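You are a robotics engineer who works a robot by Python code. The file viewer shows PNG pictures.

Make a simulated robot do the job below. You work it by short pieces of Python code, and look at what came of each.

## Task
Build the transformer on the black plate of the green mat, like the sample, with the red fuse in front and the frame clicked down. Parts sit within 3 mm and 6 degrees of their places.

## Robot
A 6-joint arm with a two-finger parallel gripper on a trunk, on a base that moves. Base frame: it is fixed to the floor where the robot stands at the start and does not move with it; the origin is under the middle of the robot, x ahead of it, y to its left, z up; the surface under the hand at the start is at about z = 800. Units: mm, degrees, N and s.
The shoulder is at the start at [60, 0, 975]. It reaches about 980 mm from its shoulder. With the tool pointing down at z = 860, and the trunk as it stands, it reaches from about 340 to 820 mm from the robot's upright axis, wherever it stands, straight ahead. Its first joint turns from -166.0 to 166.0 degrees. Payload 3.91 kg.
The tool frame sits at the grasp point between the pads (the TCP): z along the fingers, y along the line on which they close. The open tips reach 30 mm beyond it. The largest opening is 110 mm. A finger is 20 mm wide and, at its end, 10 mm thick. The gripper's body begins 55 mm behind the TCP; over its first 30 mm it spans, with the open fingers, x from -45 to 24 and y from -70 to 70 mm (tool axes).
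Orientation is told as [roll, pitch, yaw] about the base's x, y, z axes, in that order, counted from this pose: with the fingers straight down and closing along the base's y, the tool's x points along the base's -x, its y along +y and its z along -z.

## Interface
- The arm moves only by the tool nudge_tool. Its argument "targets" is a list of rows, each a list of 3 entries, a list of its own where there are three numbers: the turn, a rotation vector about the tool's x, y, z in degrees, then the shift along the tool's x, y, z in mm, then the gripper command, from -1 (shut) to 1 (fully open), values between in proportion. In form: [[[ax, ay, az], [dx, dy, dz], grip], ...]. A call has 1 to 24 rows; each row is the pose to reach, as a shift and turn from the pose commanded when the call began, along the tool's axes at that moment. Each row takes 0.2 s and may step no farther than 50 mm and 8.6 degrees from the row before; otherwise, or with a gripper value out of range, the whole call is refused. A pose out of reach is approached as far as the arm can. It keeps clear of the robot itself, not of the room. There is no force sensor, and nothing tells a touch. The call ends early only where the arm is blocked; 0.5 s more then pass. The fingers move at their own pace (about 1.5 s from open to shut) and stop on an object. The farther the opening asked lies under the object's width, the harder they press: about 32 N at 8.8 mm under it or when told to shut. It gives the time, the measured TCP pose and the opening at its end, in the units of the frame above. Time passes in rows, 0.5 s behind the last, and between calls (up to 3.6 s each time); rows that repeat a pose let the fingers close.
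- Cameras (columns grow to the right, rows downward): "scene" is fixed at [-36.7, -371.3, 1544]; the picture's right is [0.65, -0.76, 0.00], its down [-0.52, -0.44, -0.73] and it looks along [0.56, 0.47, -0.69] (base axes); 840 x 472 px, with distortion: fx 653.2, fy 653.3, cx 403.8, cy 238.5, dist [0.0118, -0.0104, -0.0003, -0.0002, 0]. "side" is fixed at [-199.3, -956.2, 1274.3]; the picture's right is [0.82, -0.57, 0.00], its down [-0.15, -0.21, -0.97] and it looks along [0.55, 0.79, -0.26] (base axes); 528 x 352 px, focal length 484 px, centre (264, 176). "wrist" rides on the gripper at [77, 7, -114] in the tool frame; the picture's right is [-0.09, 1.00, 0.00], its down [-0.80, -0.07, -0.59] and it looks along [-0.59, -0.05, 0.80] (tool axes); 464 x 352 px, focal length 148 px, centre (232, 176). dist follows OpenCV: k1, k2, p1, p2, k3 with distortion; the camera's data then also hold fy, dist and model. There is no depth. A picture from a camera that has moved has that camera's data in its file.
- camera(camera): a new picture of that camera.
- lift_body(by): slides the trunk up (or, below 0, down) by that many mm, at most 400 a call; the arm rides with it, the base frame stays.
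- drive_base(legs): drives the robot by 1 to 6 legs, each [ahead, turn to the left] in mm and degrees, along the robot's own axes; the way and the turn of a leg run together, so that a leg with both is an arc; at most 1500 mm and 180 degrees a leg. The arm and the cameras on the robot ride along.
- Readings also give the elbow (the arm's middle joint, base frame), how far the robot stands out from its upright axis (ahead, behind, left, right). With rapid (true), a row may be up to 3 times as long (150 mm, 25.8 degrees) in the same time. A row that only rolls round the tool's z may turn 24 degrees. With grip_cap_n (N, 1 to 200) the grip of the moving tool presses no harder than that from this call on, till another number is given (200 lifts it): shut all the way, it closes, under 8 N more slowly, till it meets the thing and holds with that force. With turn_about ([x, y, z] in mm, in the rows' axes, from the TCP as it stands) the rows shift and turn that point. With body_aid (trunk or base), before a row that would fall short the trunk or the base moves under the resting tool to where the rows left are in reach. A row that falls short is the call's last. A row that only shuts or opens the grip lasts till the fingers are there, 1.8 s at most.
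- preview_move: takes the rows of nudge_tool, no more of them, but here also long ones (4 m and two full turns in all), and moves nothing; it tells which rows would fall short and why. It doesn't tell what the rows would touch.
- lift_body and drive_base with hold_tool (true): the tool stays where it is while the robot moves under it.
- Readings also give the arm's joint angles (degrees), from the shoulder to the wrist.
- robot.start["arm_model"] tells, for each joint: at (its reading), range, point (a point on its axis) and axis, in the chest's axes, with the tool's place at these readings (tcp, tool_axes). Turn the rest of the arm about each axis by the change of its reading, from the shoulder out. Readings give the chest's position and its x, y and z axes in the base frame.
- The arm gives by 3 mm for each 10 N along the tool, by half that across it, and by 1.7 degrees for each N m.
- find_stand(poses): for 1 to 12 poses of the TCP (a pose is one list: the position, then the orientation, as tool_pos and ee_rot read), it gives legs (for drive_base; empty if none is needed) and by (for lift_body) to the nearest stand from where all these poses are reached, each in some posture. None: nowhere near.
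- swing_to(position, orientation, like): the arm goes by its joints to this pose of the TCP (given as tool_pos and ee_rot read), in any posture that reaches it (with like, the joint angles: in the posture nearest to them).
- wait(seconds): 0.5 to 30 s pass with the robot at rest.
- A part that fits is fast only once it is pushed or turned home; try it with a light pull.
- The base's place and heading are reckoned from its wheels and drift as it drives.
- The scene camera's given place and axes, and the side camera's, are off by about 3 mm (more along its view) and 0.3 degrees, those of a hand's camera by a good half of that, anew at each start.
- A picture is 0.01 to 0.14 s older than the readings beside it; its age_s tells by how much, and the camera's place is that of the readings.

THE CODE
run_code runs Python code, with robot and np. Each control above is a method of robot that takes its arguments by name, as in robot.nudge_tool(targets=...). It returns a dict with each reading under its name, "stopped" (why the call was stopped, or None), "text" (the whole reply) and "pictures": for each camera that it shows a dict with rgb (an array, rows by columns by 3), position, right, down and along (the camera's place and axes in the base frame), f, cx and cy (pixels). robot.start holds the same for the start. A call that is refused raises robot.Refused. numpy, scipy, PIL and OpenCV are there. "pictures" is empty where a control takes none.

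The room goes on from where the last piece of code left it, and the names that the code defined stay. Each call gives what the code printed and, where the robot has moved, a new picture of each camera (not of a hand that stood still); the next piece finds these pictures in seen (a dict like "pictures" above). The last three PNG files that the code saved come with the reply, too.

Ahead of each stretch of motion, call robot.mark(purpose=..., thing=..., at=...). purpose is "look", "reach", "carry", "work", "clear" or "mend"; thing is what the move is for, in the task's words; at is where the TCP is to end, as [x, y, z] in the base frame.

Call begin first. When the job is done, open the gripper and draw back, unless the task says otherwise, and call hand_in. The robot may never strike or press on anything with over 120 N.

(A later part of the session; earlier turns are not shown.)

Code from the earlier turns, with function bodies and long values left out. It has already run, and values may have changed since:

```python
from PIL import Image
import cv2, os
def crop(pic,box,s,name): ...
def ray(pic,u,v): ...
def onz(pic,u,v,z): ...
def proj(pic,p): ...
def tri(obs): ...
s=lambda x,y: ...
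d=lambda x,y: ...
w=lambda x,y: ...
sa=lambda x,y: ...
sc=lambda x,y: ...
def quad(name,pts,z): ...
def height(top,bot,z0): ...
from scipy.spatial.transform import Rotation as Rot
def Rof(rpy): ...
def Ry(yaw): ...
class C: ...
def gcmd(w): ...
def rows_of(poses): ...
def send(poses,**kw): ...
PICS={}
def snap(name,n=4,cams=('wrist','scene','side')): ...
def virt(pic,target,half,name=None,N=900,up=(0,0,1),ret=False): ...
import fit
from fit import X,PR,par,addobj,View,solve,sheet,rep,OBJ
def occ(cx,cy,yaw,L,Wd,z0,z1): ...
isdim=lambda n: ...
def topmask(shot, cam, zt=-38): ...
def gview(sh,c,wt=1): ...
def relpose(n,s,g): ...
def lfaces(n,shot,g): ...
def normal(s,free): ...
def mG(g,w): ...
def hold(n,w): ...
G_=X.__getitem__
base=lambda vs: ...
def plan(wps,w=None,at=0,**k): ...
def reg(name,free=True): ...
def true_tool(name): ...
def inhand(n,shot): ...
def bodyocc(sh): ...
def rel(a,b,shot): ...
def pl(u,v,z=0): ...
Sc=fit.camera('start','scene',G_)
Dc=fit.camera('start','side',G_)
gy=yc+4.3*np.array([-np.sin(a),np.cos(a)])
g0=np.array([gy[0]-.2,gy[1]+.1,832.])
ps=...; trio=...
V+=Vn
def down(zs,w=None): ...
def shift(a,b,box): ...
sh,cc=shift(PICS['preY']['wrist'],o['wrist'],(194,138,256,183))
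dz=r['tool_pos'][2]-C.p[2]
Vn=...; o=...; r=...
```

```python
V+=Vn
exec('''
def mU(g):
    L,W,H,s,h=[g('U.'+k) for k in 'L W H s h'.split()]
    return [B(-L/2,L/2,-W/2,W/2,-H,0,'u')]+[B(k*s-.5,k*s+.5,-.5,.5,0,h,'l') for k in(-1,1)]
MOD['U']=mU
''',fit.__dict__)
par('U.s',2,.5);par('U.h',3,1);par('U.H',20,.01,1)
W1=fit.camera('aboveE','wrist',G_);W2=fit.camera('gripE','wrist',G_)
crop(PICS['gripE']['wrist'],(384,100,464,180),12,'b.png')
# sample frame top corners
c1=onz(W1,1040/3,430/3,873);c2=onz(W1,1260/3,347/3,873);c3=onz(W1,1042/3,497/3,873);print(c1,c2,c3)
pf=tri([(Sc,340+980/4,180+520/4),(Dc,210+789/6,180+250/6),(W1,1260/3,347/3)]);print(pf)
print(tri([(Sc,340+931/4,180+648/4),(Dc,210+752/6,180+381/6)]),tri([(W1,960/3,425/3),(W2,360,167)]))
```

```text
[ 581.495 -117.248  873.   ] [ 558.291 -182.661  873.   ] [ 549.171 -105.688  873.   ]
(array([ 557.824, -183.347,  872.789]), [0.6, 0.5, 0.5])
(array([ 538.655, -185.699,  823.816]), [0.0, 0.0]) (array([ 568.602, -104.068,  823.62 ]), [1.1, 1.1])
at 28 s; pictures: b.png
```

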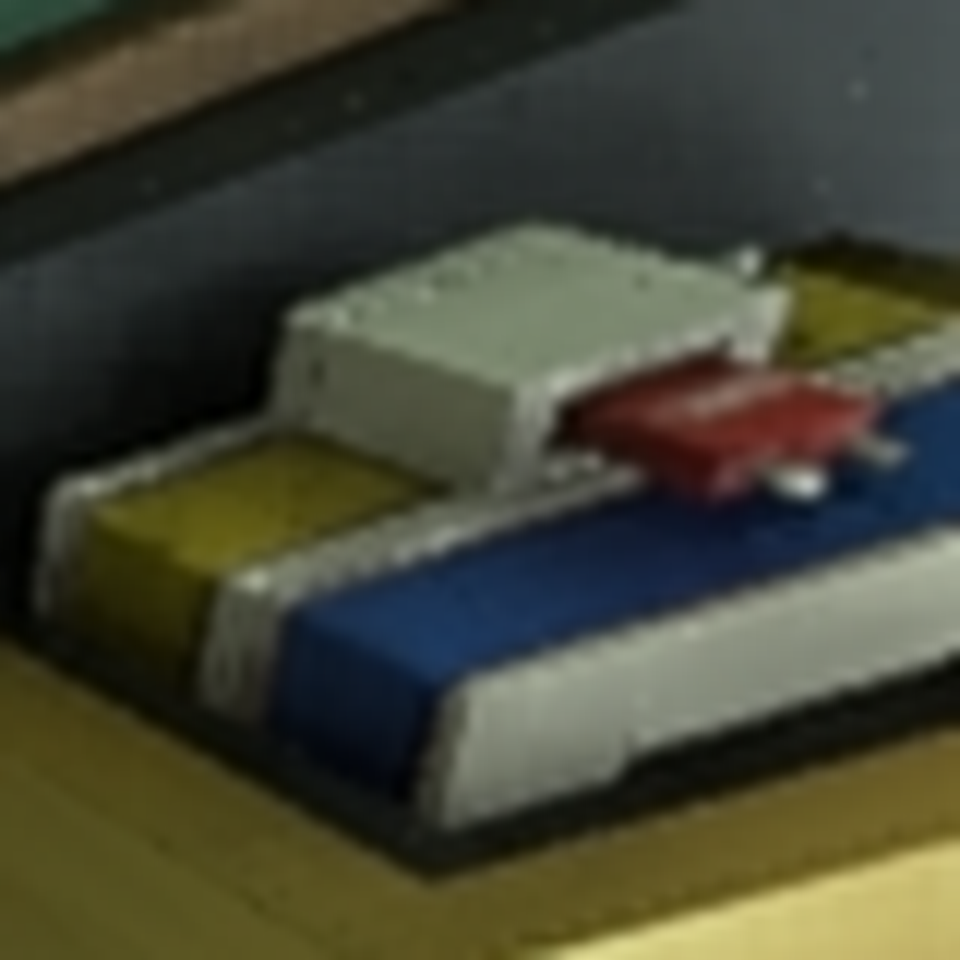

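```python
sx,sy,syaw=553.3,-144.6,250.4
a=np.radians(syaw);fv=np.array([-np.sin(a),np.cos(a)])
for n,k,z in(('sp','P',8.5),('se','E',16.2),('sy','Y',27.4),('sb','B',42.7),('si','I',60.2),('sf','F',19.8)): addobj(n,k,sx,sy,z,syaw,sz=2,sxy=.7 if k in'EI' else 2,syaw=1)
addobj('su','U',sx+29.7*fv[0],sy+29.7*fv[1],52,syaw,sz=3,sxy=2,syaw=3)
addobj('u','U',X['h.x'],X['h.y'],23,70.4,sz=3,sxy=1,syaw=3)
CARD=occ(503.2,-127.6,70.3,134,3,800,927)
so=['sp','se','sy','sb','si','sf','su']
Vs=[View('aboveE','wrist',so,hide=['G']),View('gripE','wrist',so,hide=['G']),View('start','scene',['sp','sf'],hide=[CARD]),
    View('start','scene',['h','u']),View('start','side',['h','u']),View('start','wrist',['h','u']),View('gripE','scene',['h','u'])]
fr=lambda n:n.split('.')[0] in so+['u','U']
solve(Vs,lambda n:fr(n) and n[0]!='U',3,2.,verbose=False);solve(Vs,fr,4,1.)
rep(*so,'u','h','U','H');sheet(Vs[:3],'a.png',3,640);sheet(Vs[3:],'b.png',4,450)
for n in so[1:]: print(n,rel(n,'sp','start'))
print('fuse on coil',rel('su','sy','start'),'fuse in holder',rel('u','h','start'))
```

```text
it 0 max step se.yaw -1.09 sig 12.77
it 1 max step si.z -1.38 sig 12.5
it 2 max step u.yaw -0.52 sig 12.42
it 3 max step se.yaw 0.45 sig 12.32
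sp x=553.32(0.07) y=-144.80(0.05) z=8.53(0.09) yaw=250.38(0.06)
se x=554.08(0.12) y=-143.93(0.16) z=19.21(0.14) yaw=248.59(0.36)
sy x=555.90(0.14) y=-143.51(0.12) z=30.09(0.11) yaw=250.07(0.18)
sb x=553.38(0.13) y=-144.23(0.10) z=44.01(0.10) yaw=250.14(0.19)
si x=552.72(0.25) y=-143.98(0.47) z=58.21(0.67) yaw=250.68(0.31)
sf x=553.22(0.06) y=-144.57(0.05) z=20.52(0.05) yaw=250.19(0.08)
su x=580.48(0.37) y=-155.52(0.21) z=51.63(0.30) yaw=249.71(1.20)
u x=408.93(0.41) y=61.72(0.42) z=24.52(0.75) yaw=69.64(1.85)
h x=408.91(0.00) y=61.75(0.00) z=0.00(0.00) yaw=70.36(0.00)
U L=7.81(0.20) W=3.75(0.17) H=20.00(0.00) s=2.10(0.06) h=3.11(0.13)
H L=32.51(0.00) W=24.00(0.00) H=11.65(0.00)
se (array([-1.077,  0.427, 10.682]), array([ 0.   ,  0.   , -1.791]))
sy (array([-2.087,  1.999, 21.561]), array([ 0.   ,  0.   , -0.313]))
sb (array([-0.567, -0.13 , 35.475]), array([ 0.   ,  0.   , -0.239]))
si (array([-0.58 , -0.837, 49.685]), array([0.   , 0.   , 0.295]))
sf (array([-0.189, -0.172, 11.991]), array([ 0.   ,  0.   , -0.193]))
su (array([ 0.973, 29.181, 43.104]), array([ 0.   ,  0.   , -0.671]))
fuse on coil (array([ 2.912, 27.197, 21.543]), array([ 0.   ,  0.   , -0.358])) fuse in holder (array([-0.027, -0.03 , 24.524]), array([ 0.   ,  0.   , -0.716]))
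at 28 s; pictures: a.png, b.png
```

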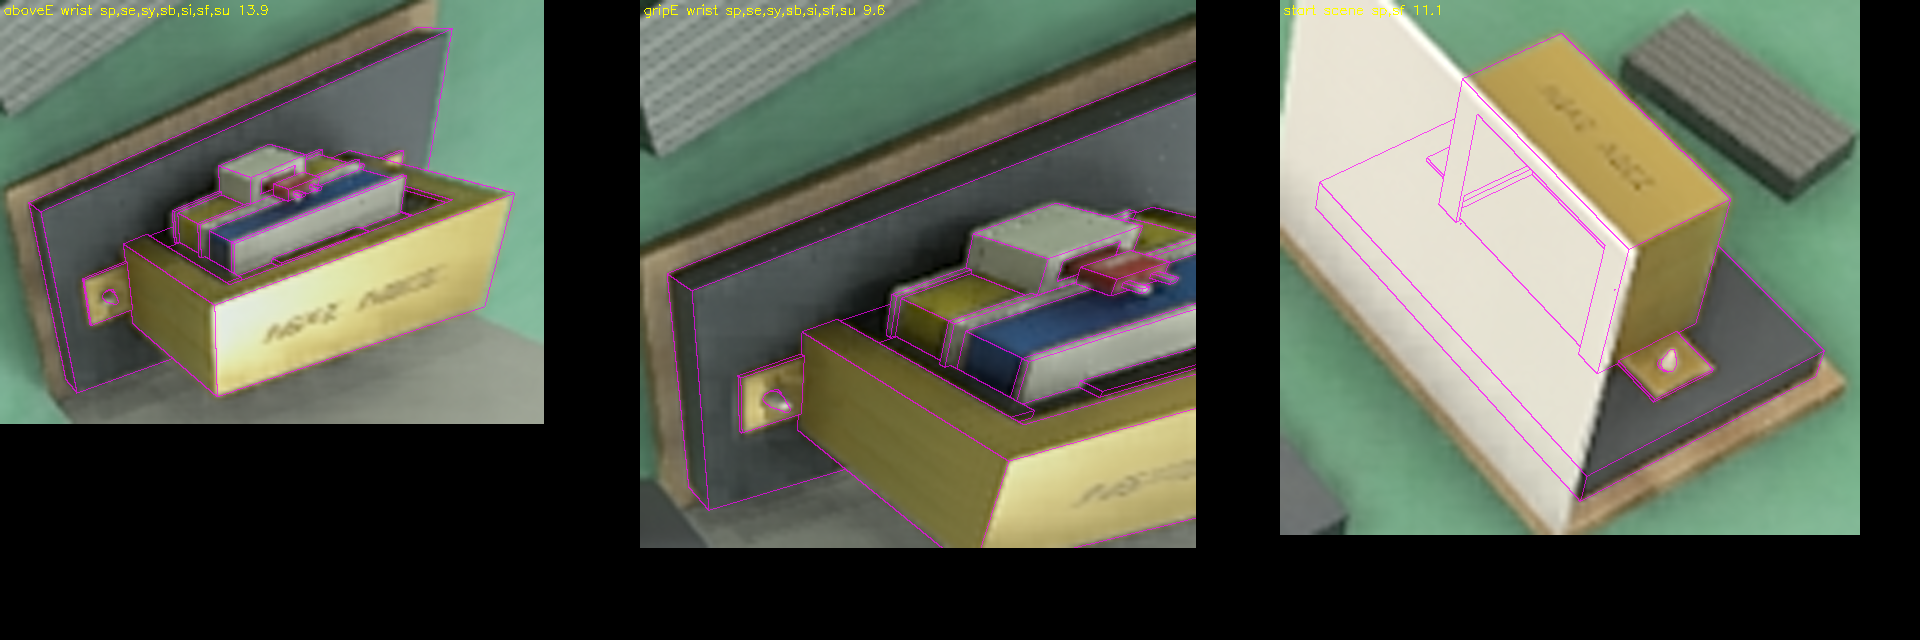

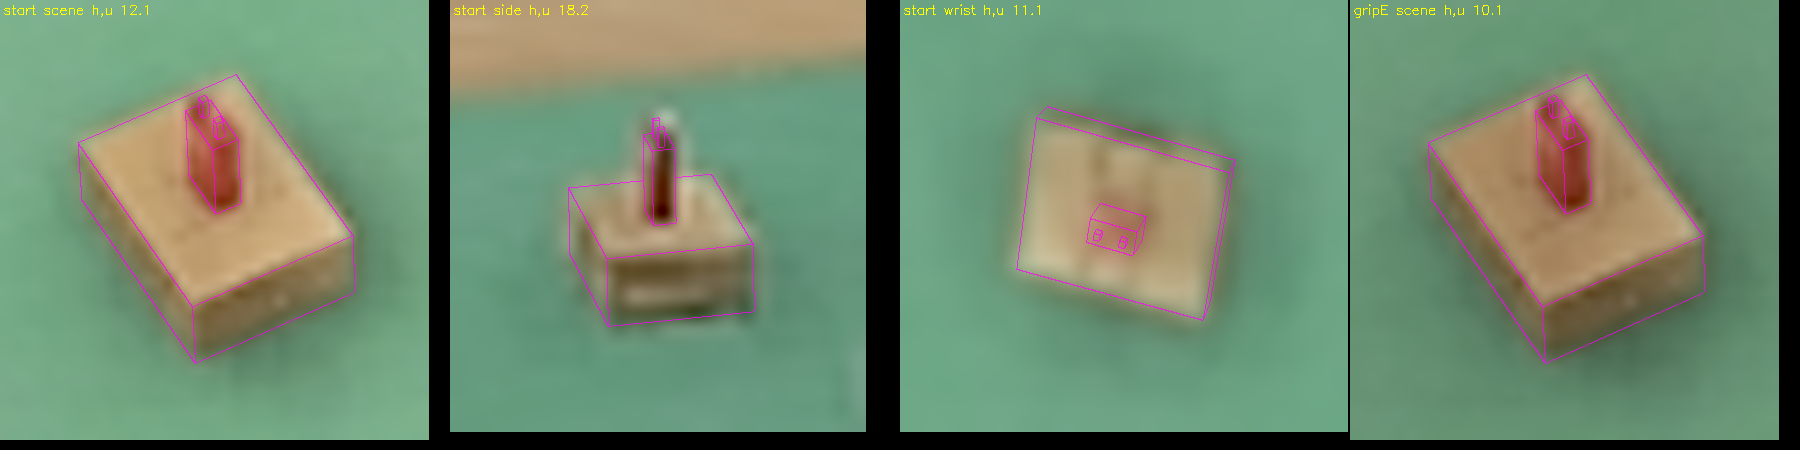

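```python
V+=Vs[3:]
robot.mark(purpose='clear',thing='yellow coil',at=[C.p[0],C.p[1],895])
r=send(hold(1,70.))
g0=np.array([X['h.x']-.3,X['h.y']+.1,847.])
robot.mark(purpose='reach',thing='red fuse',at=list(g0))
ps=plan([((C.p[0],C.p[1],905),69),((g0[0],g0[1]-5,905),-15),(g0,-19.6)],w=24,at=6,v=30,blend=22,acc=.3)
print(np.array([[*p,y,w] for p,y,w in ps]).round(0))
print(robot.preview_move(targets=rows_of(ps))['text'])
r=send(ps)
o=snap('atU',6);reg('atU')
addobj('y2','Y',X['e3.x']+.1,X['e3.y']+.1,19.3,70.3,sz=.7,sxy=.5,syaw=1)
Vn=[View('atU','wrist',['h','u','G']),View('atU','scene',['h','u','G'],hide=[bodyocc('atU')]),View('atU','side',['h','u','G'],hide=[bodyocc('atU')],wt=.6),
    View('atU','wrist',['y2','e3','p'],hide=['G']),View('atU','scene',['y2','e3','p']),View('atU','side',['y2','e3','p'],wt=.6),View('atU','wrist',['b'],hide=['G'])]
solve(Vn,iters=2,bl=1.6,base=base(V));solve(Vn,iters=3,base=base(V))
rep('atU','u','h','y2','e3','p','b','U','K','wrist');sheet(Vn,'a.png',4,480)
print(inhand('u','atU'),rel('y2','e3','atU'),true_tool('atU'))
crop(PICS['atU']['wrist'],(195,120,265,195),13,'b.png')
```

```text
cmd [424.3 -70.7 850.8] 70.3 | got [425.3, -70.9, 850.2] [0.2, 0.0, 70.4] w 69.8 d [ 1.  -0.2 -0.6] t 28.4 stopped None
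[[424. -71. 859.  70.  70.]
 [424. -71. 877.  70.  70.]
 [424. -65. 899.  66.  70.]
 [422. -54. 905.  58.  70.]
 [421. -42. 905.  50.  70.]
 [419. -30. 905.  42.  70.]
 [418. -18. 905.  34.  24.]
 [416.  -6. 905.  26.  24.]
 [415.   6. 905.  18.  24.]
 [413.  18. 905.  10.  24.]
 [412.  30. 905.   2.  24.]
 [410.  42. 904.  -6.  24.]
 [409.  54. 897. -13.  24.]
 [409.  60. 873. -18.  24.]
 [409.  61. 856. -19.  24.]
 [409.  62. 847. -20.  24.]]
every row is in reach
cmd [408.609  61.853 847.   ] -19.6 | got [408.0, 61.4, 846.4] [0.2, -0.1, -19.6] w 23.8 d [-0.609 -0.453 -0.6  ] t 32.1 stopped None
atU cam-cmd [ 0.354 -0.018 -0.197] [ 0.125 -0.059 -0.075] read-cmd [-0.609 -0.453 -0.6  ] [ 0.155 -0.161  0.   ]
/workdir/runs/start0/fit.py:179: RuntimeWarning: Mean of empty slice.
  mean=y0.mean(0)
  ret = um.true_divide(
Traceback (most recent call last):
  File "code26", line 15, in <module>
    solve(Vn,iters=2,bl=1.6,base=base(V));solve(Vn,iters=3,base=base(V))
    ~~~~~^^^^^^^^^^^^^^^^^^^^^^^^^^^^^^^^
IndexError: index -1 is out of bounds for axis 0 with size 0
at 32 s; pictures: scene, wrist, side
```

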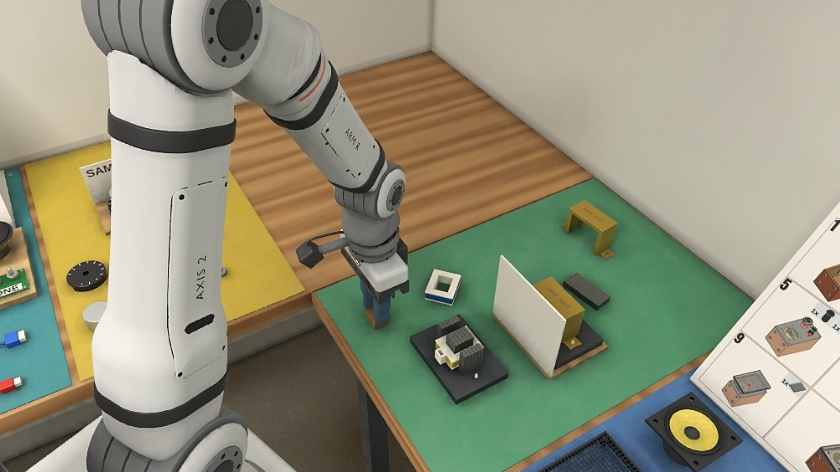

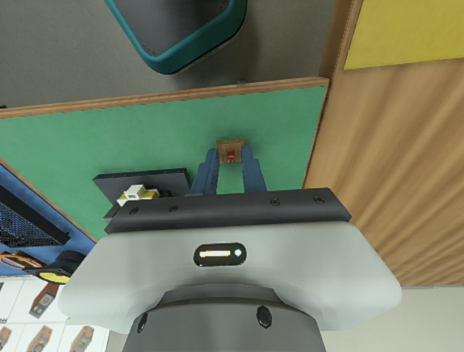

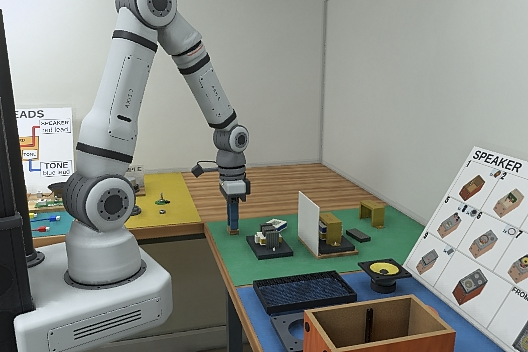

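```python
Vn=Vn[:-1]
solve(Vn,iters=2,bl=1.6,base=base(V));solve(Vn,iters=3,base=base(V))
rep('atU','u','h','y2','e3','p','b','U','K','wrist');sheet(Vn,'a.png',3,560)
print(inhand('u','atU'),rel('y2','e3','atU'),true_tool('atU'))
crop(PICS['atU']['wrist'],(195,120,265,195),13,'b.png')
```

```text
it 0 max step u.yaw -0.6 sig 11.06
it 1 max step u.yaw -0.22 sig 10.45
it 0 max step scene.t1 0.38 sig 12.74
it 1 max step u.yaw 0.23 sig 12.55
it 2 max step u.yaw -0.45 sig 12.55
atU r0=-0.01(0.07) t0=-0.38(0.19) r1=0.12(0.09) t1=-0.61(0.20) r2=-0.04(0.06) t2=-0.26(0.25) w=0.41(0.41)
u x=408.88(0.22) y=61.81(0.21) z=24.51(0.51) yaw=68.72(1.75)
h x=409.04(0.23) y=61.64(0.24) z=0.00(0.00) yaw=70.31(0.65)
y2 x=428.78(0.16) y=-72.66(0.17) z=18.92(0.11) yaw=70.15(0.16)
e3 x=428.54(0.17) y=-73.08(0.17) z=7.75(0.17) yaw=70.33(0.11)
p x=428.35(0.15) y=-72.46(0.16) z=0.00(0.00) yaw=70.47(0.05)
b x=517.29(0.16) y=22.52(0.16) z=0.00(0.00) yaw=112.23(0.18)
U L=8.45(0.33) W=3.93(0.26) H=20.00(0.00) s=2.23(0.25) h=3.30(0.40)
K a=14.54(0.09) b=8.56(0.05) c=8.99(0.13) d=4.72(0.11) h=-0.06(0.06) e=4.22(0.06) z=-0.32(0.10)
wrist r0=0.18(0.05) t0=0.92(0.13) r1=0.05(0.04) t1=2.25(0.11) r2=-0.01(0.04) t2=0.25(0.18)
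(array([  0.377,   0.903, -22.334]), array([-0.07 ,  0.064, 88.384])) (array([ 0.485, -0.087, 11.168]), array([ 0.   ,  0.   , -0.176])) (array([408.24 ,  61.058, 846.403]), array([  0.066,   0.068, -19.666]))
at 32 s; pictures: a.png, b.png
```

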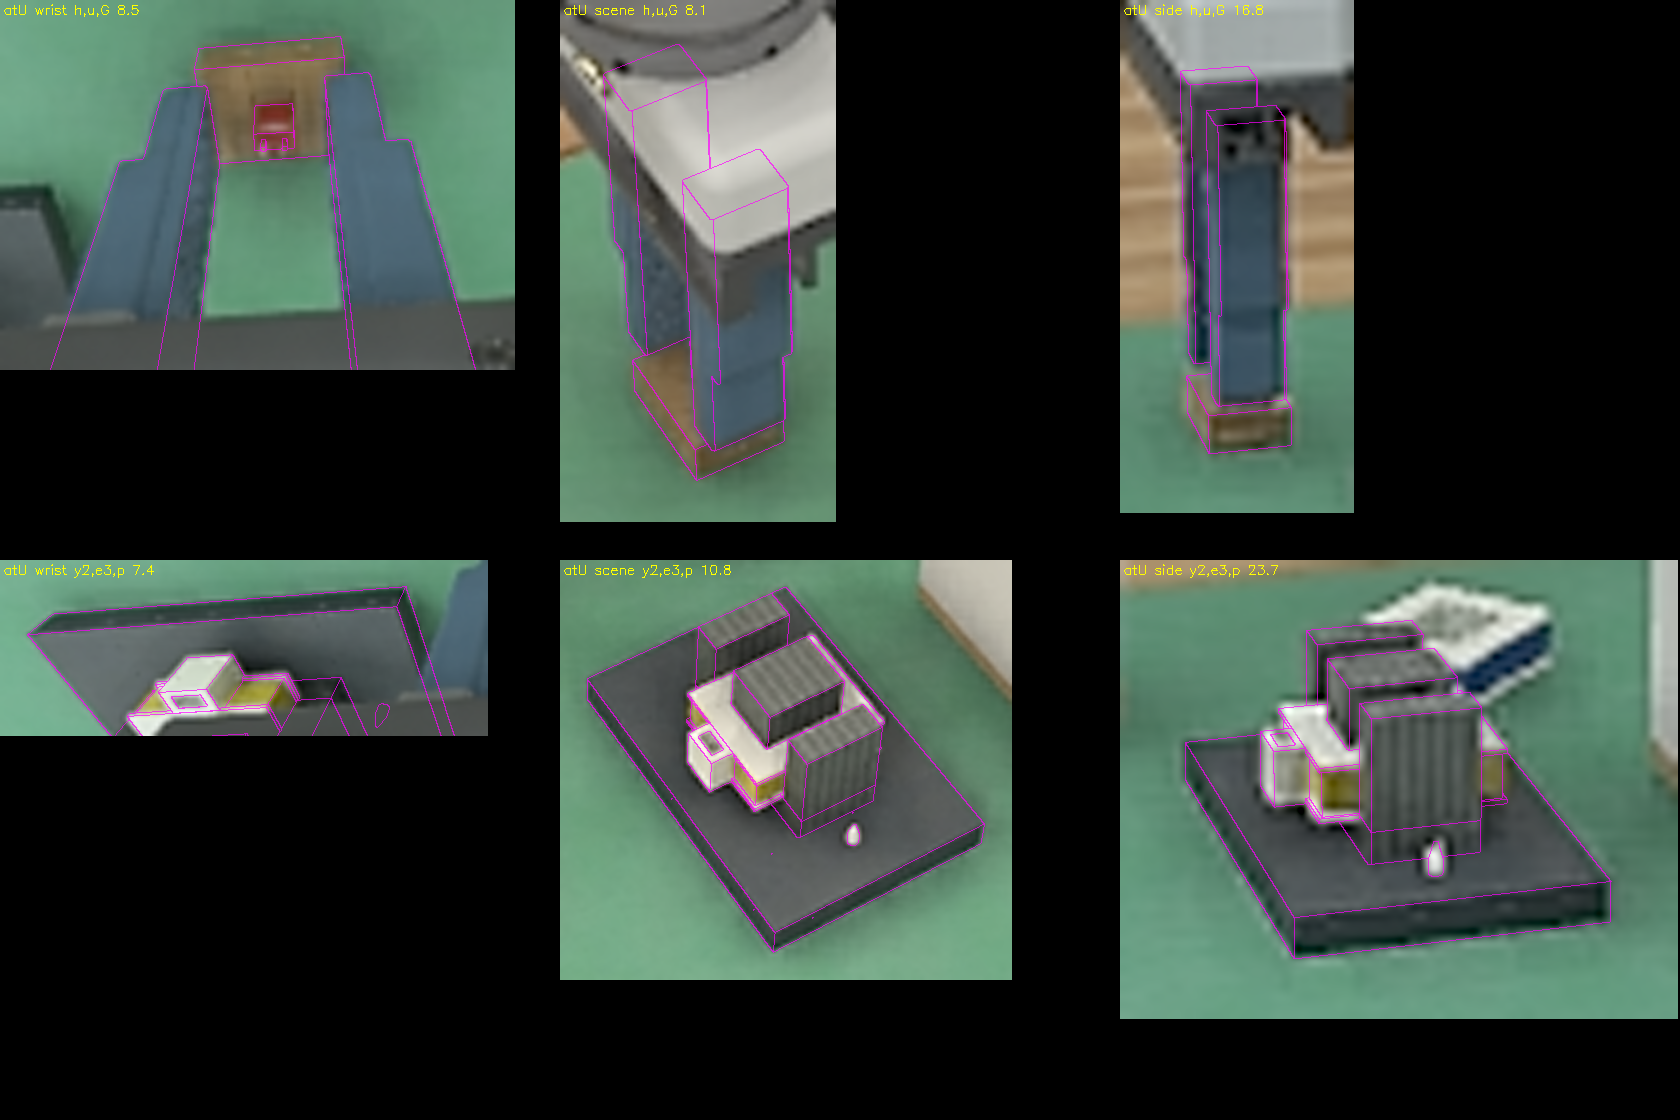

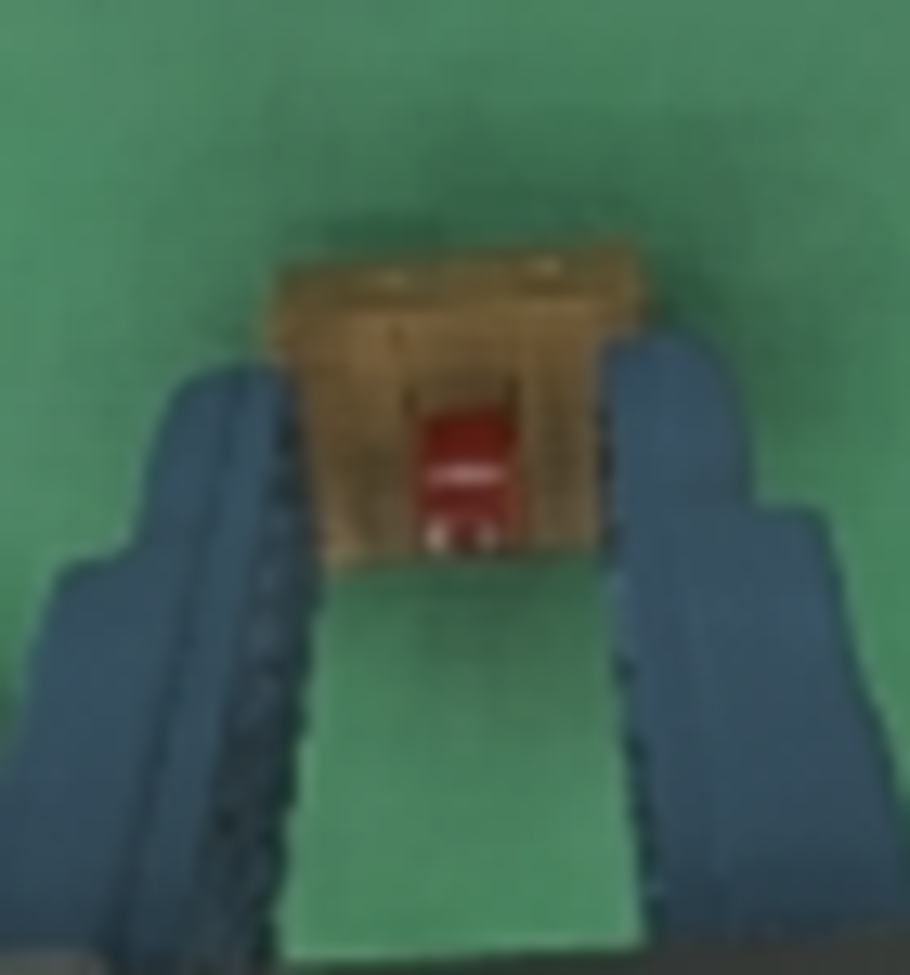

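```python
V+=Vn
g0=C.p+pl(.8,0)
robot.mark(purpose='reach',thing='red fuse',at=list(g0))
r=send([(g0,C.yaw,24.),(g0,C.yaw,0.)])
print(r['gripper_width'])
if r['gripper_width']>10: r=send(hold(1,0.))
if 4<r['gripper_width']<10:
    t0=np.array([400.3,-62.3,882.5])
    robot.mark(purpose='carry',thing='red fuse to the pocket of the yellow coil',at=list(t0))
    ps=down([850,856,865,876])
    keep=C.p.copy();C.p=ps[-1][0].copy()
    ps+=plan([((g0[0],g0[1],895),-19.6),((t0[0],t0[1],897),-19.8),(t0,-19.8)],v=30,blend=18,acc=.35);C.p=keep
    print(np.array([[*p,y,w] for p,y,w in ps]).round(0))
    r=send(ps)
    o=snap('preU',8);reg('preU')
    crop(o['wrist'],(190,105,270,195),11,'b.png');crop(o['scene'],(410,300,490,385),11,'c.png');crop(o['side'],(240,205,300,265),14,'a.png')
```

```text
cmd [408.876  62.607 847.   ] -19.6 | got [409.8, 61.3, 847.0] [0.2, -0.2, -19.6] w 6.8 d [ 0.924 -1.307  0.   ] t 33.1 stopped None
6.8
[[409.  63. 850. -20.   0.]
 [409.  63. 856. -20.   0.]
 [409.  63. 865. -20.   0.]
 [409.  63. 876. -20.   0.]
 [409.  63. 886. -20.   0.]
 [408.  46. 895. -20.   0.]
 [406.  17. 896. -20.   0.]
 [404. -13. 896. -20.   0.]
 [402. -42. 897. -20.   0.]
 [400. -61. 893. -20.   0.]
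 [400. -62. 882. -20.   0.]]
cmd [400.3 -62.3 882.5] -19.8 | got [399.5, -63.3, 882.8] [-0.1, 0.0, -19.6] w 6.9 d [-0.8 -1.   0.3] t 35.8 stopped None
preU cam-cmd [-0.467  0.613 -0.692] [0.024 0.147 0.272] read-cmd [-0.8 -1.   0.3] [-0.094  0.034  0.2  ]
at 36 s; pictures: scene, wrist, side, b.png, c.png, a.png
```

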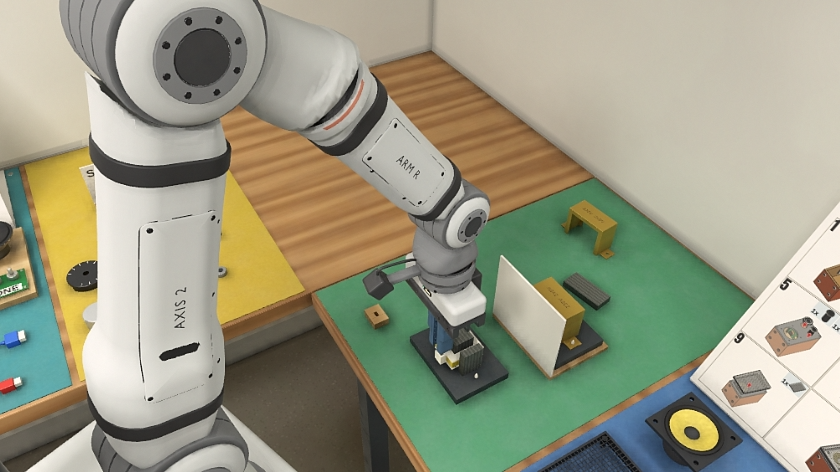

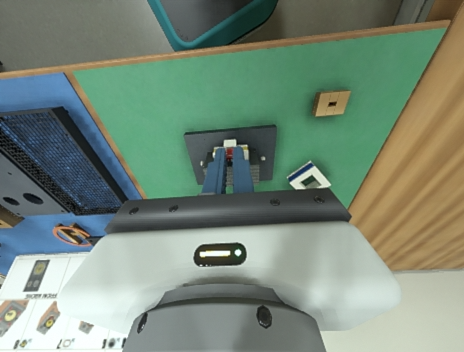

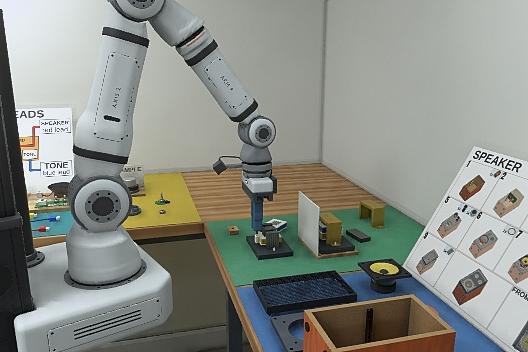

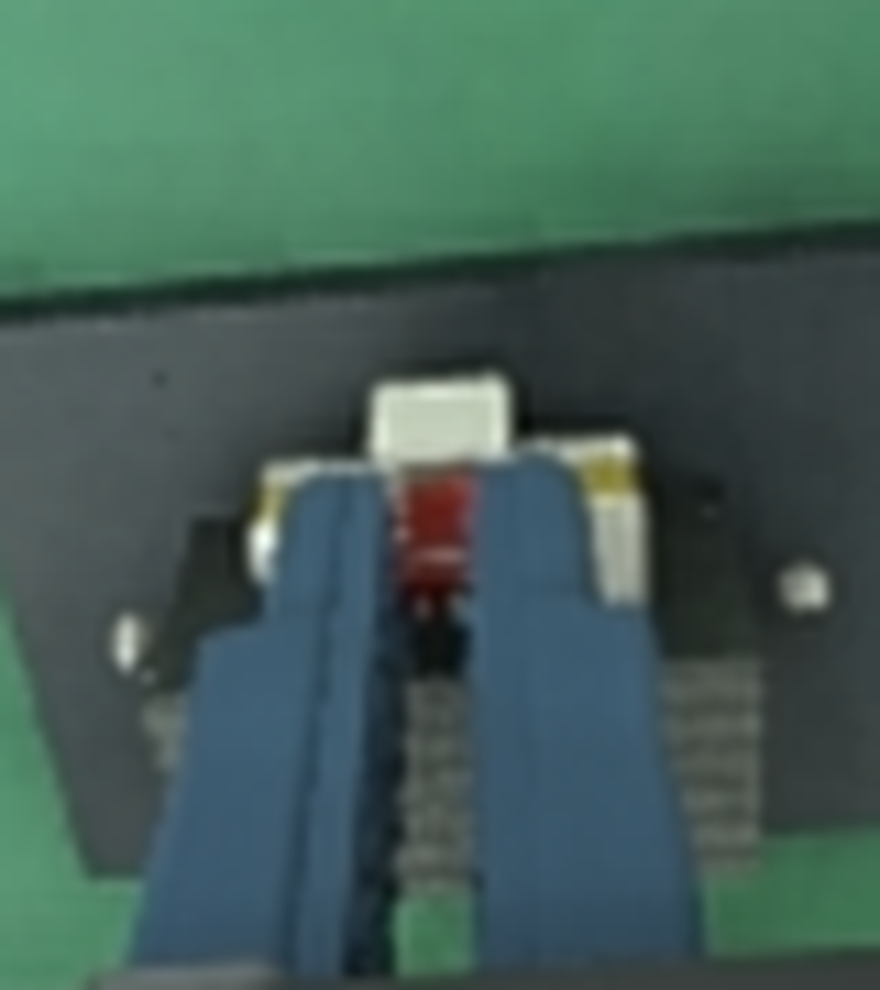

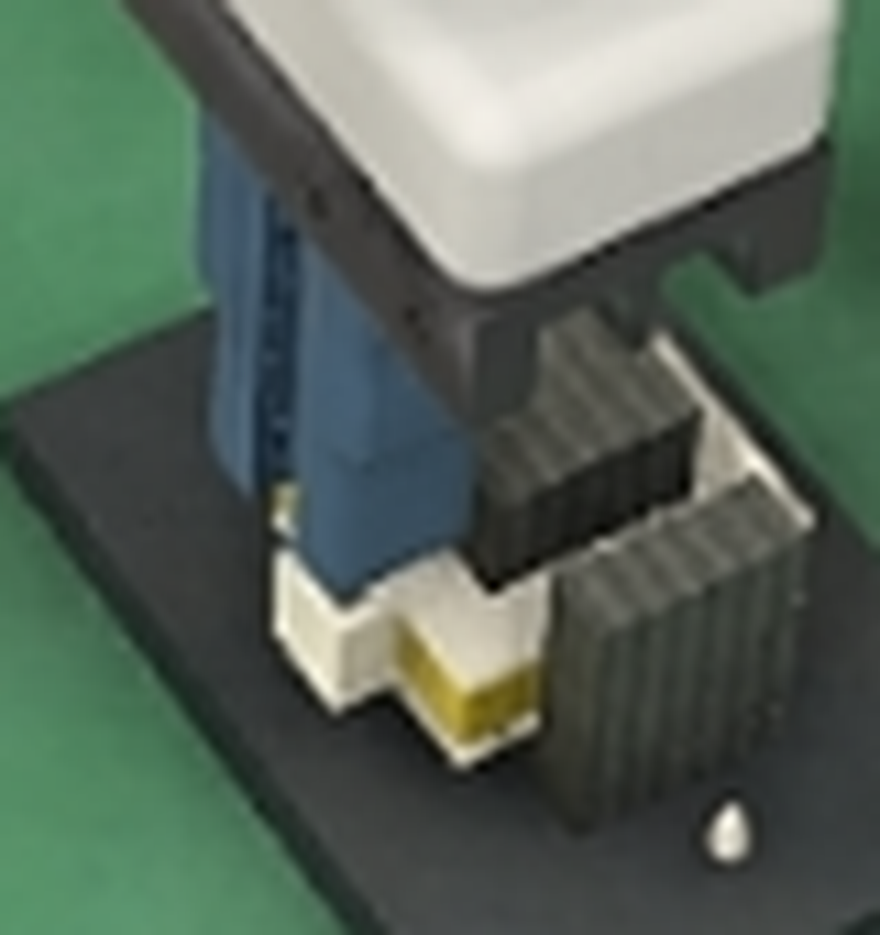

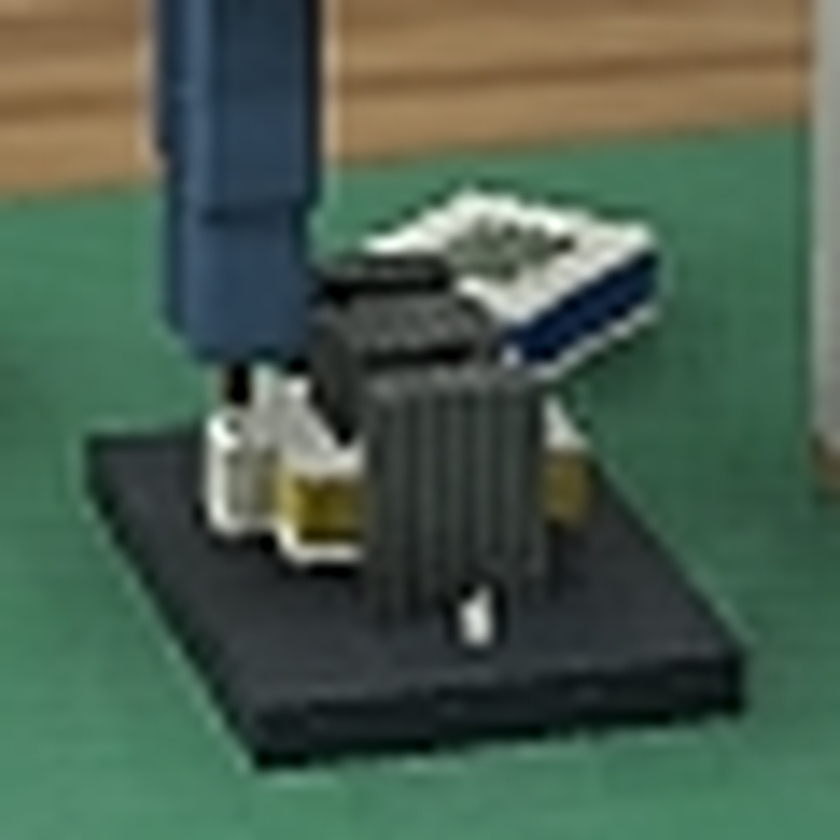

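```python
addobj('uh','U',.38,0,-22.6,90,held=True,sz=.5,tilt=1.2,sxy=.35,syaw=1.5)
par('U.H',22.6,.8,1)
Vn=trio('preU',['uh','y2','e3','p','G'])+[View('preU','wrist',['b'],hide=['G']),View('preU','wrist',['h'],mask=[[(327,100),(338,100),(338,108),(327,108)]])]
solve(Vn,iters=2,bl=1.5,base=base(V));solve(Vn,iters=3,base=base(V))
rep('preU','uh','y2','e3','U','K','b');sheet(Vn[:3],'a.png',3,640)
def fuse_rel(n,sh):
    R,p=fit.objpose(n,sh,G_);Rb,pb=fit.objpose('y2',sh,G_)
    c=np.array([0,X['C.W']/2+X['K.e'],X['C.H']+X['K.h']])
    return 'top',Rb.T@(p-pb)-c,'bottom',Rb.T@(p+R@[0,0,-X['U.H']]-pb)-c,Rot.from_matrix(Rb.T@R).as_euler('xyz',degrees=True)
print(fuse_rel('uh','preU'),true_tool('preU'))
def overlay(sh,cam,objs,box,sc,name):
    c=fit.camera(sh,cam,G_);x0,y0,x1,y1=box
    im=cv2.resize(c['rgb'][y0:y1,x0:x1].astype(np.float32),None,fx=sc,fy=sc,interpolation=cv2.INTER_CUBIC);im=np.clip(im,0,255).astype(np.uint8);im0=im.copy()
    lab=fit.raster(c,[f for n in objs for f in fit.wfaces(n,sh,G_)],box,{'ground':0},sc)
    e=np.zeros(lab.shape,bool);e[:,1:]|=lab[:,1:]!=lab[:,:-1];e[1:]|=lab[1:]!=lab[:-1];im[e]=(0,255,255)
    Image.fromarray(np.hstack([im0,im])).save(name)
overlay('preU','wrist',['uh','y2','e3','p','G'],(214,134,246,172),26,'b.png')
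overlay('preU','side',['uh','y2','e3','p','G'],(248,222,270,246),36,'c.png')
```

```text
it 0 max step preU.t2 -0.59 sig 12.56
it 1 max step preU.t2 -0.18 sig 11.36
it 0 max step uh.rx -0.22 sig 13.22
it 1 max step U.H -0.33 sig 13.06
it 2 max step uh.yaw -0.21 sig 13.1
preU r0=-0.11(0.06) t0=0.56(0.16) r1=0.02(0.06) t1=0.04(0.17) r2=-0.01(0.05) t2=-0.74(0.19) w=0.58(0.39)
uh x=0.52(0.24) y=0.19(0.10) z=-22.58(0.40) yaw=89.71(1.31) rx=-0.86(0.89) ry=0.37(0.59)
y2 x=428.75(0.15) y=-72.64(0.15) z=18.96(0.10) yaw=70.26(0.11)
e3 x=428.51(0.16) y=-73.07(0.16) z=7.72(0.15) yaw=70.36(0.10)
U L=8.45(0.26) W=3.89(0.22) H=22.14(0.63) s=2.12(0.11) h=3.39(0.36)
K a=14.57(0.07) b=8.55(0.04) c=8.98(0.12) d=4.65(0.10) h=-0.06(0.06) e=4.18(0.05) z=-0.37(0.09)
b x=517.24(0.15) y=22.53(0.15) z=0.00(0.00) yaw=112.33(0.14)
('top', array([ 0.223, -0.3  , 24.985]), 'bottom', array([ 0.02 , -0.622,  2.847]), array([-0.835,  0.523, -0.215])) (array([400.542, -62.423, 881.566]), array([ -0.153,   0.031, -19.656]))
at 36 s; pictures: a.png, b.png, c.png
```

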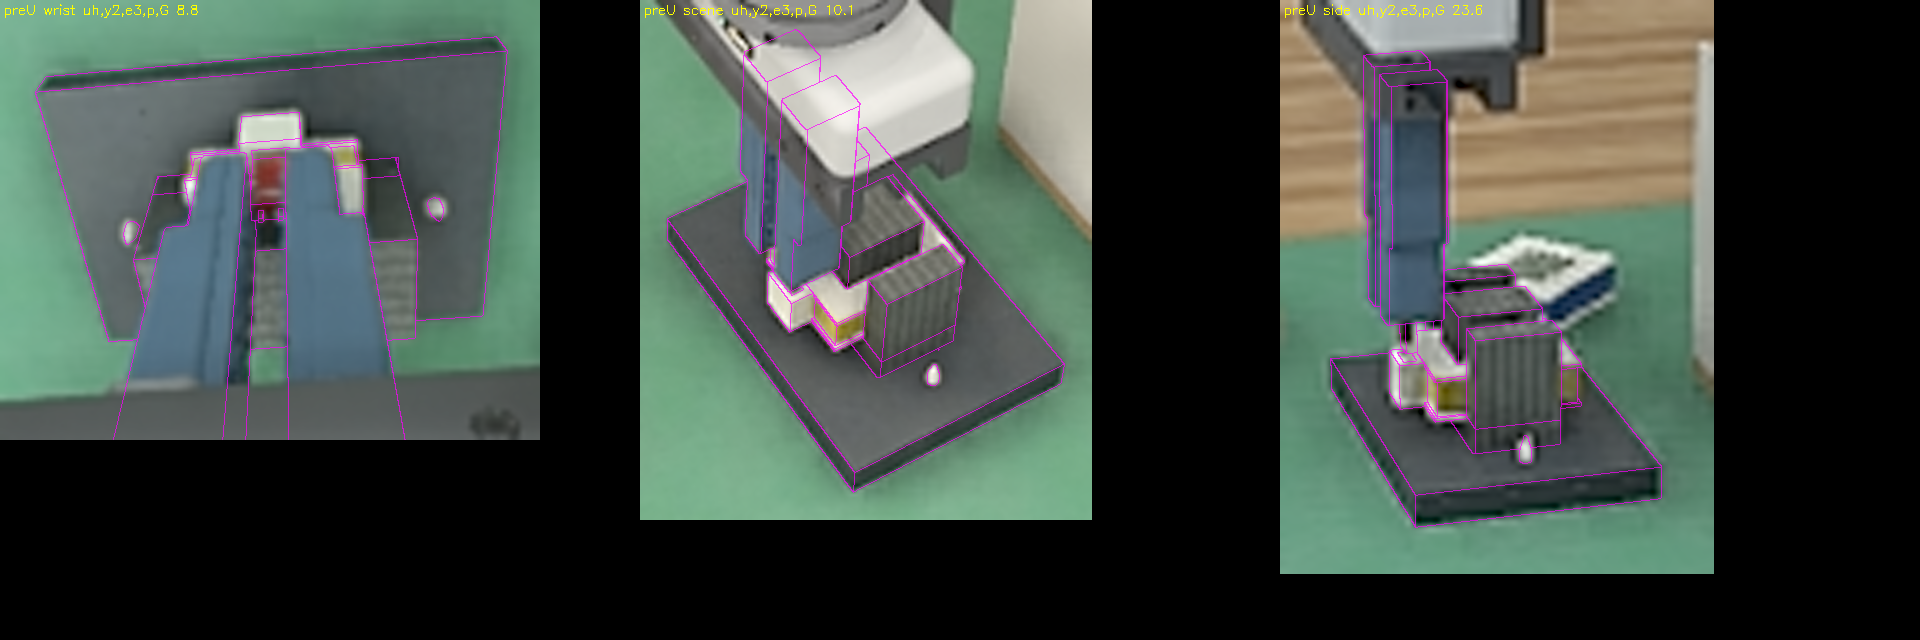

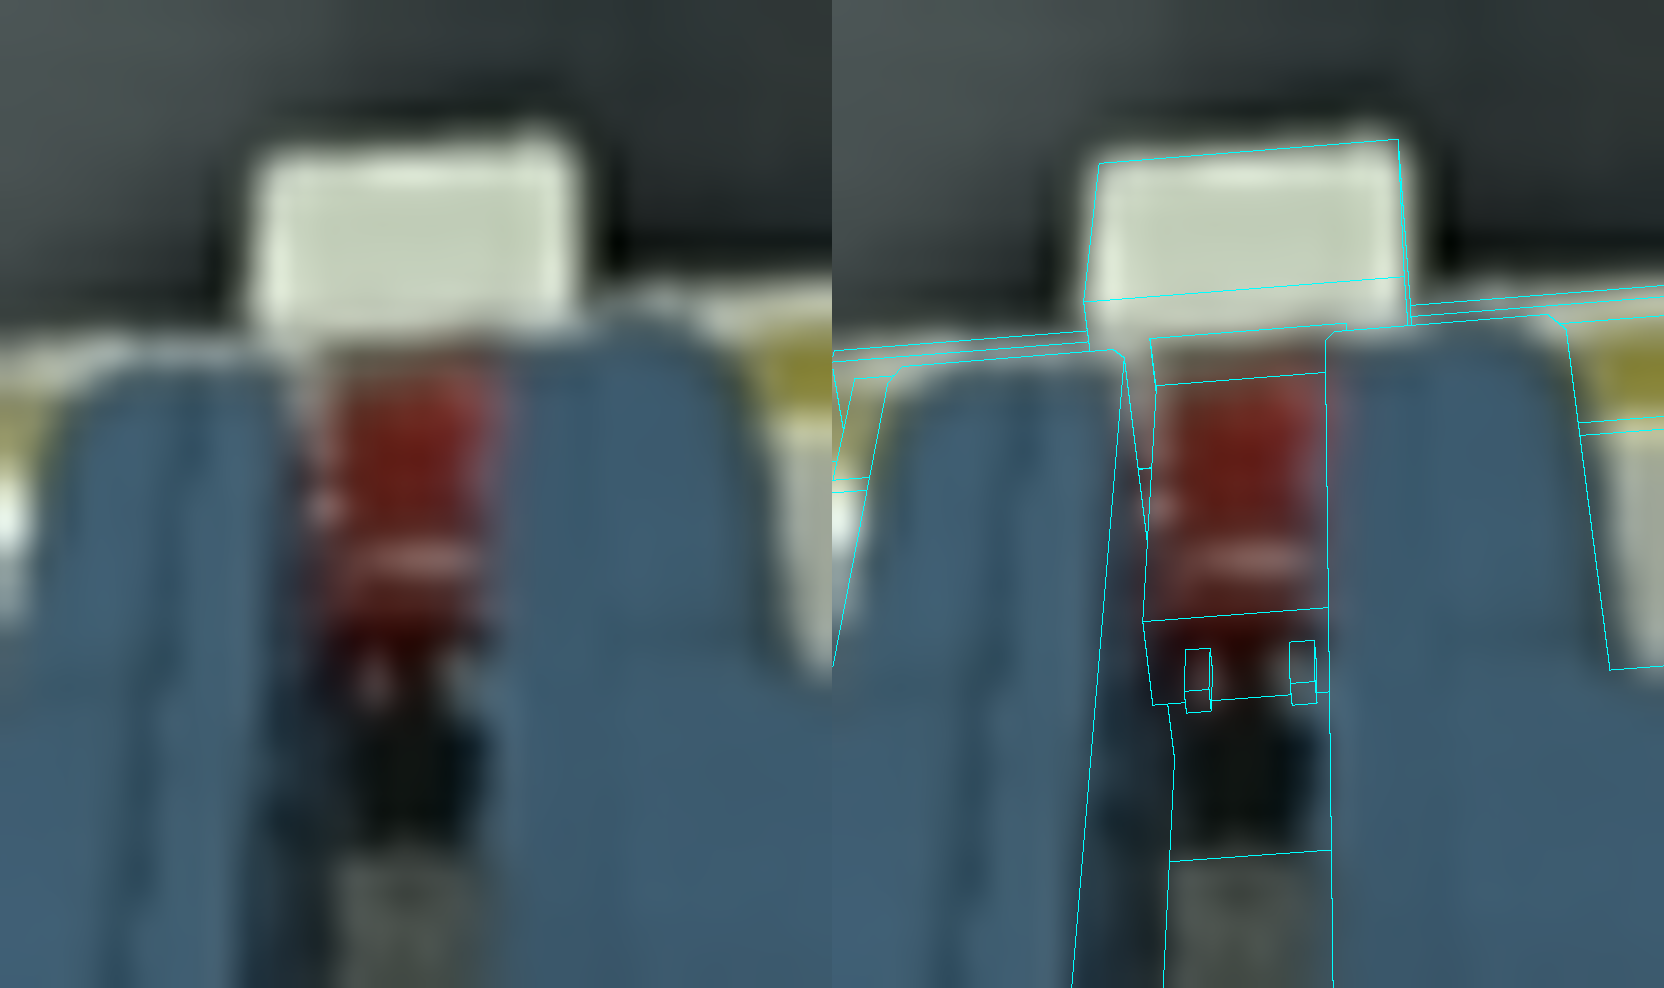

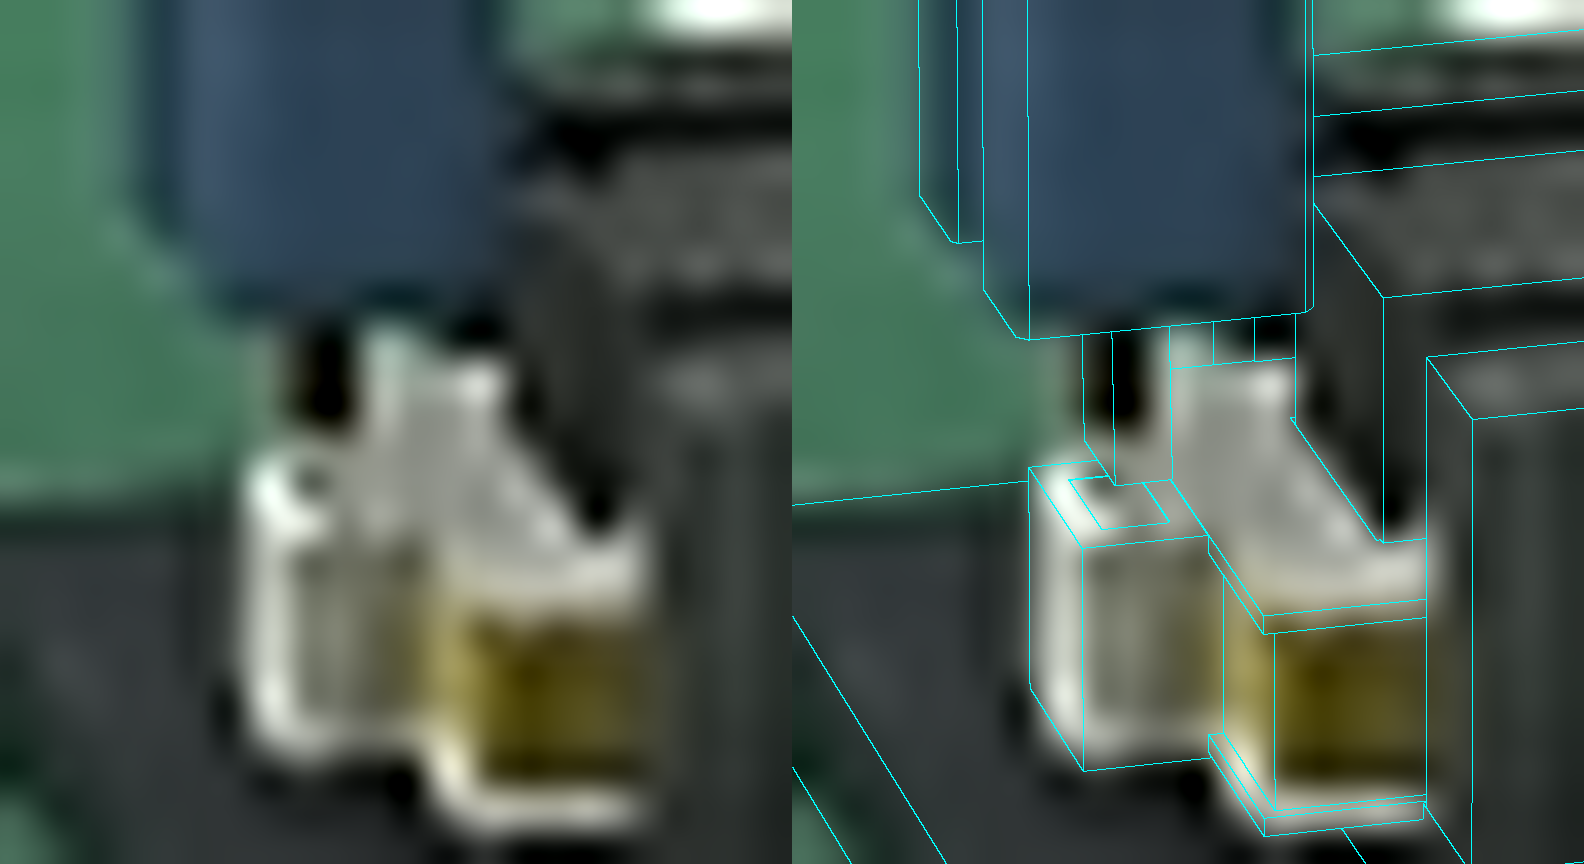

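```python
V+=Vn
t0=C.p+pl(0,.4)
robot.mark(purpose='carry',thing='red fuse into the pocket of the yellow coil',at=[t0[0],t0[1],866.5])
r=send([(np.array([t0[0],t0[1],z]),C.yaw,0.) for z in(881.6,880.4,879,877.6,876.2)])
o=snap('midU',8);reg('midU',False)
addobj('uh2','U',X['uh.x'],X['uh.y'],X['uh.z'],90,held=True,sz=1,tilt=2,sxy=.4,syaw=1.5)
Vn=trio('midU',['uh2','y2','e3','p','G'])
solve(Vn,iters=2,bl=1.5,base=base(V));solve(Vn,iters=2,base=base(V))
rep('midU','uh2','y2')
print(fuse_rel('uh2','midU'),true_tool('midU'))
overlay('midU','wrist',['uh2','y2','e3','p','G'],(214,134,246,172),26,'b.png')
overlay('midU','side',['uh2','y2','e3','p','G'],(248,222,270,246),36,'c.png')
```

```text
cmd [399.923 -62.166 876.2  ] -19.8 | got [401.3, -61.1, 875.9] [-0.1, 0.1, -19.6] w 6.9 d [ 1.377  1.066 -0.3  ] t 37.1 stopped None
midU cam-cmd [0.498 0.996 0.019] [-0.085  0.188  0.217] read-cmd [ 1.377  1.066 -0.3  ] [-0.06   0.128  0.2  ]
it 0 max step uh2.rx 1.0 sig 11.99
it 1 max step uh2.rx 0.33 sig 11.44
it 0 max step uh2.rx -0.25 sig 13.88
it 1 max step uh2.rx -0.28 sig 13.77
midU r0=-0.02(0.08) t0=-0.29(0.17) r1=-0.03(0.08) t1=-1.01(0.17) r2=-0.01(0.06) t2=-0.04(0.21) w=0.45(0.39)
uh2 x=0.64(0.30) y=0.20(0.10) z=-21.92(0.53) yaw=90.12(1.34) rx=0.81(0.83) ry=-0.85(0.80)
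y2 x=428.79(0.14) y=-72.56(0.15) z=18.96(0.09) yaw=70.28(0.09)
('top', array([ 0.438, -0.333, 20.098]), 'bottom', array([ 0.713,  0.017, -2.016]), array([ 0.902, -0.715,  0.23 ])) (array([400.575, -62.14 , 876.018]), array([ -0.134,   0.09 , -19.606]))
at 37 s; pictures: scene, wrist, side, b.png, c.png
```

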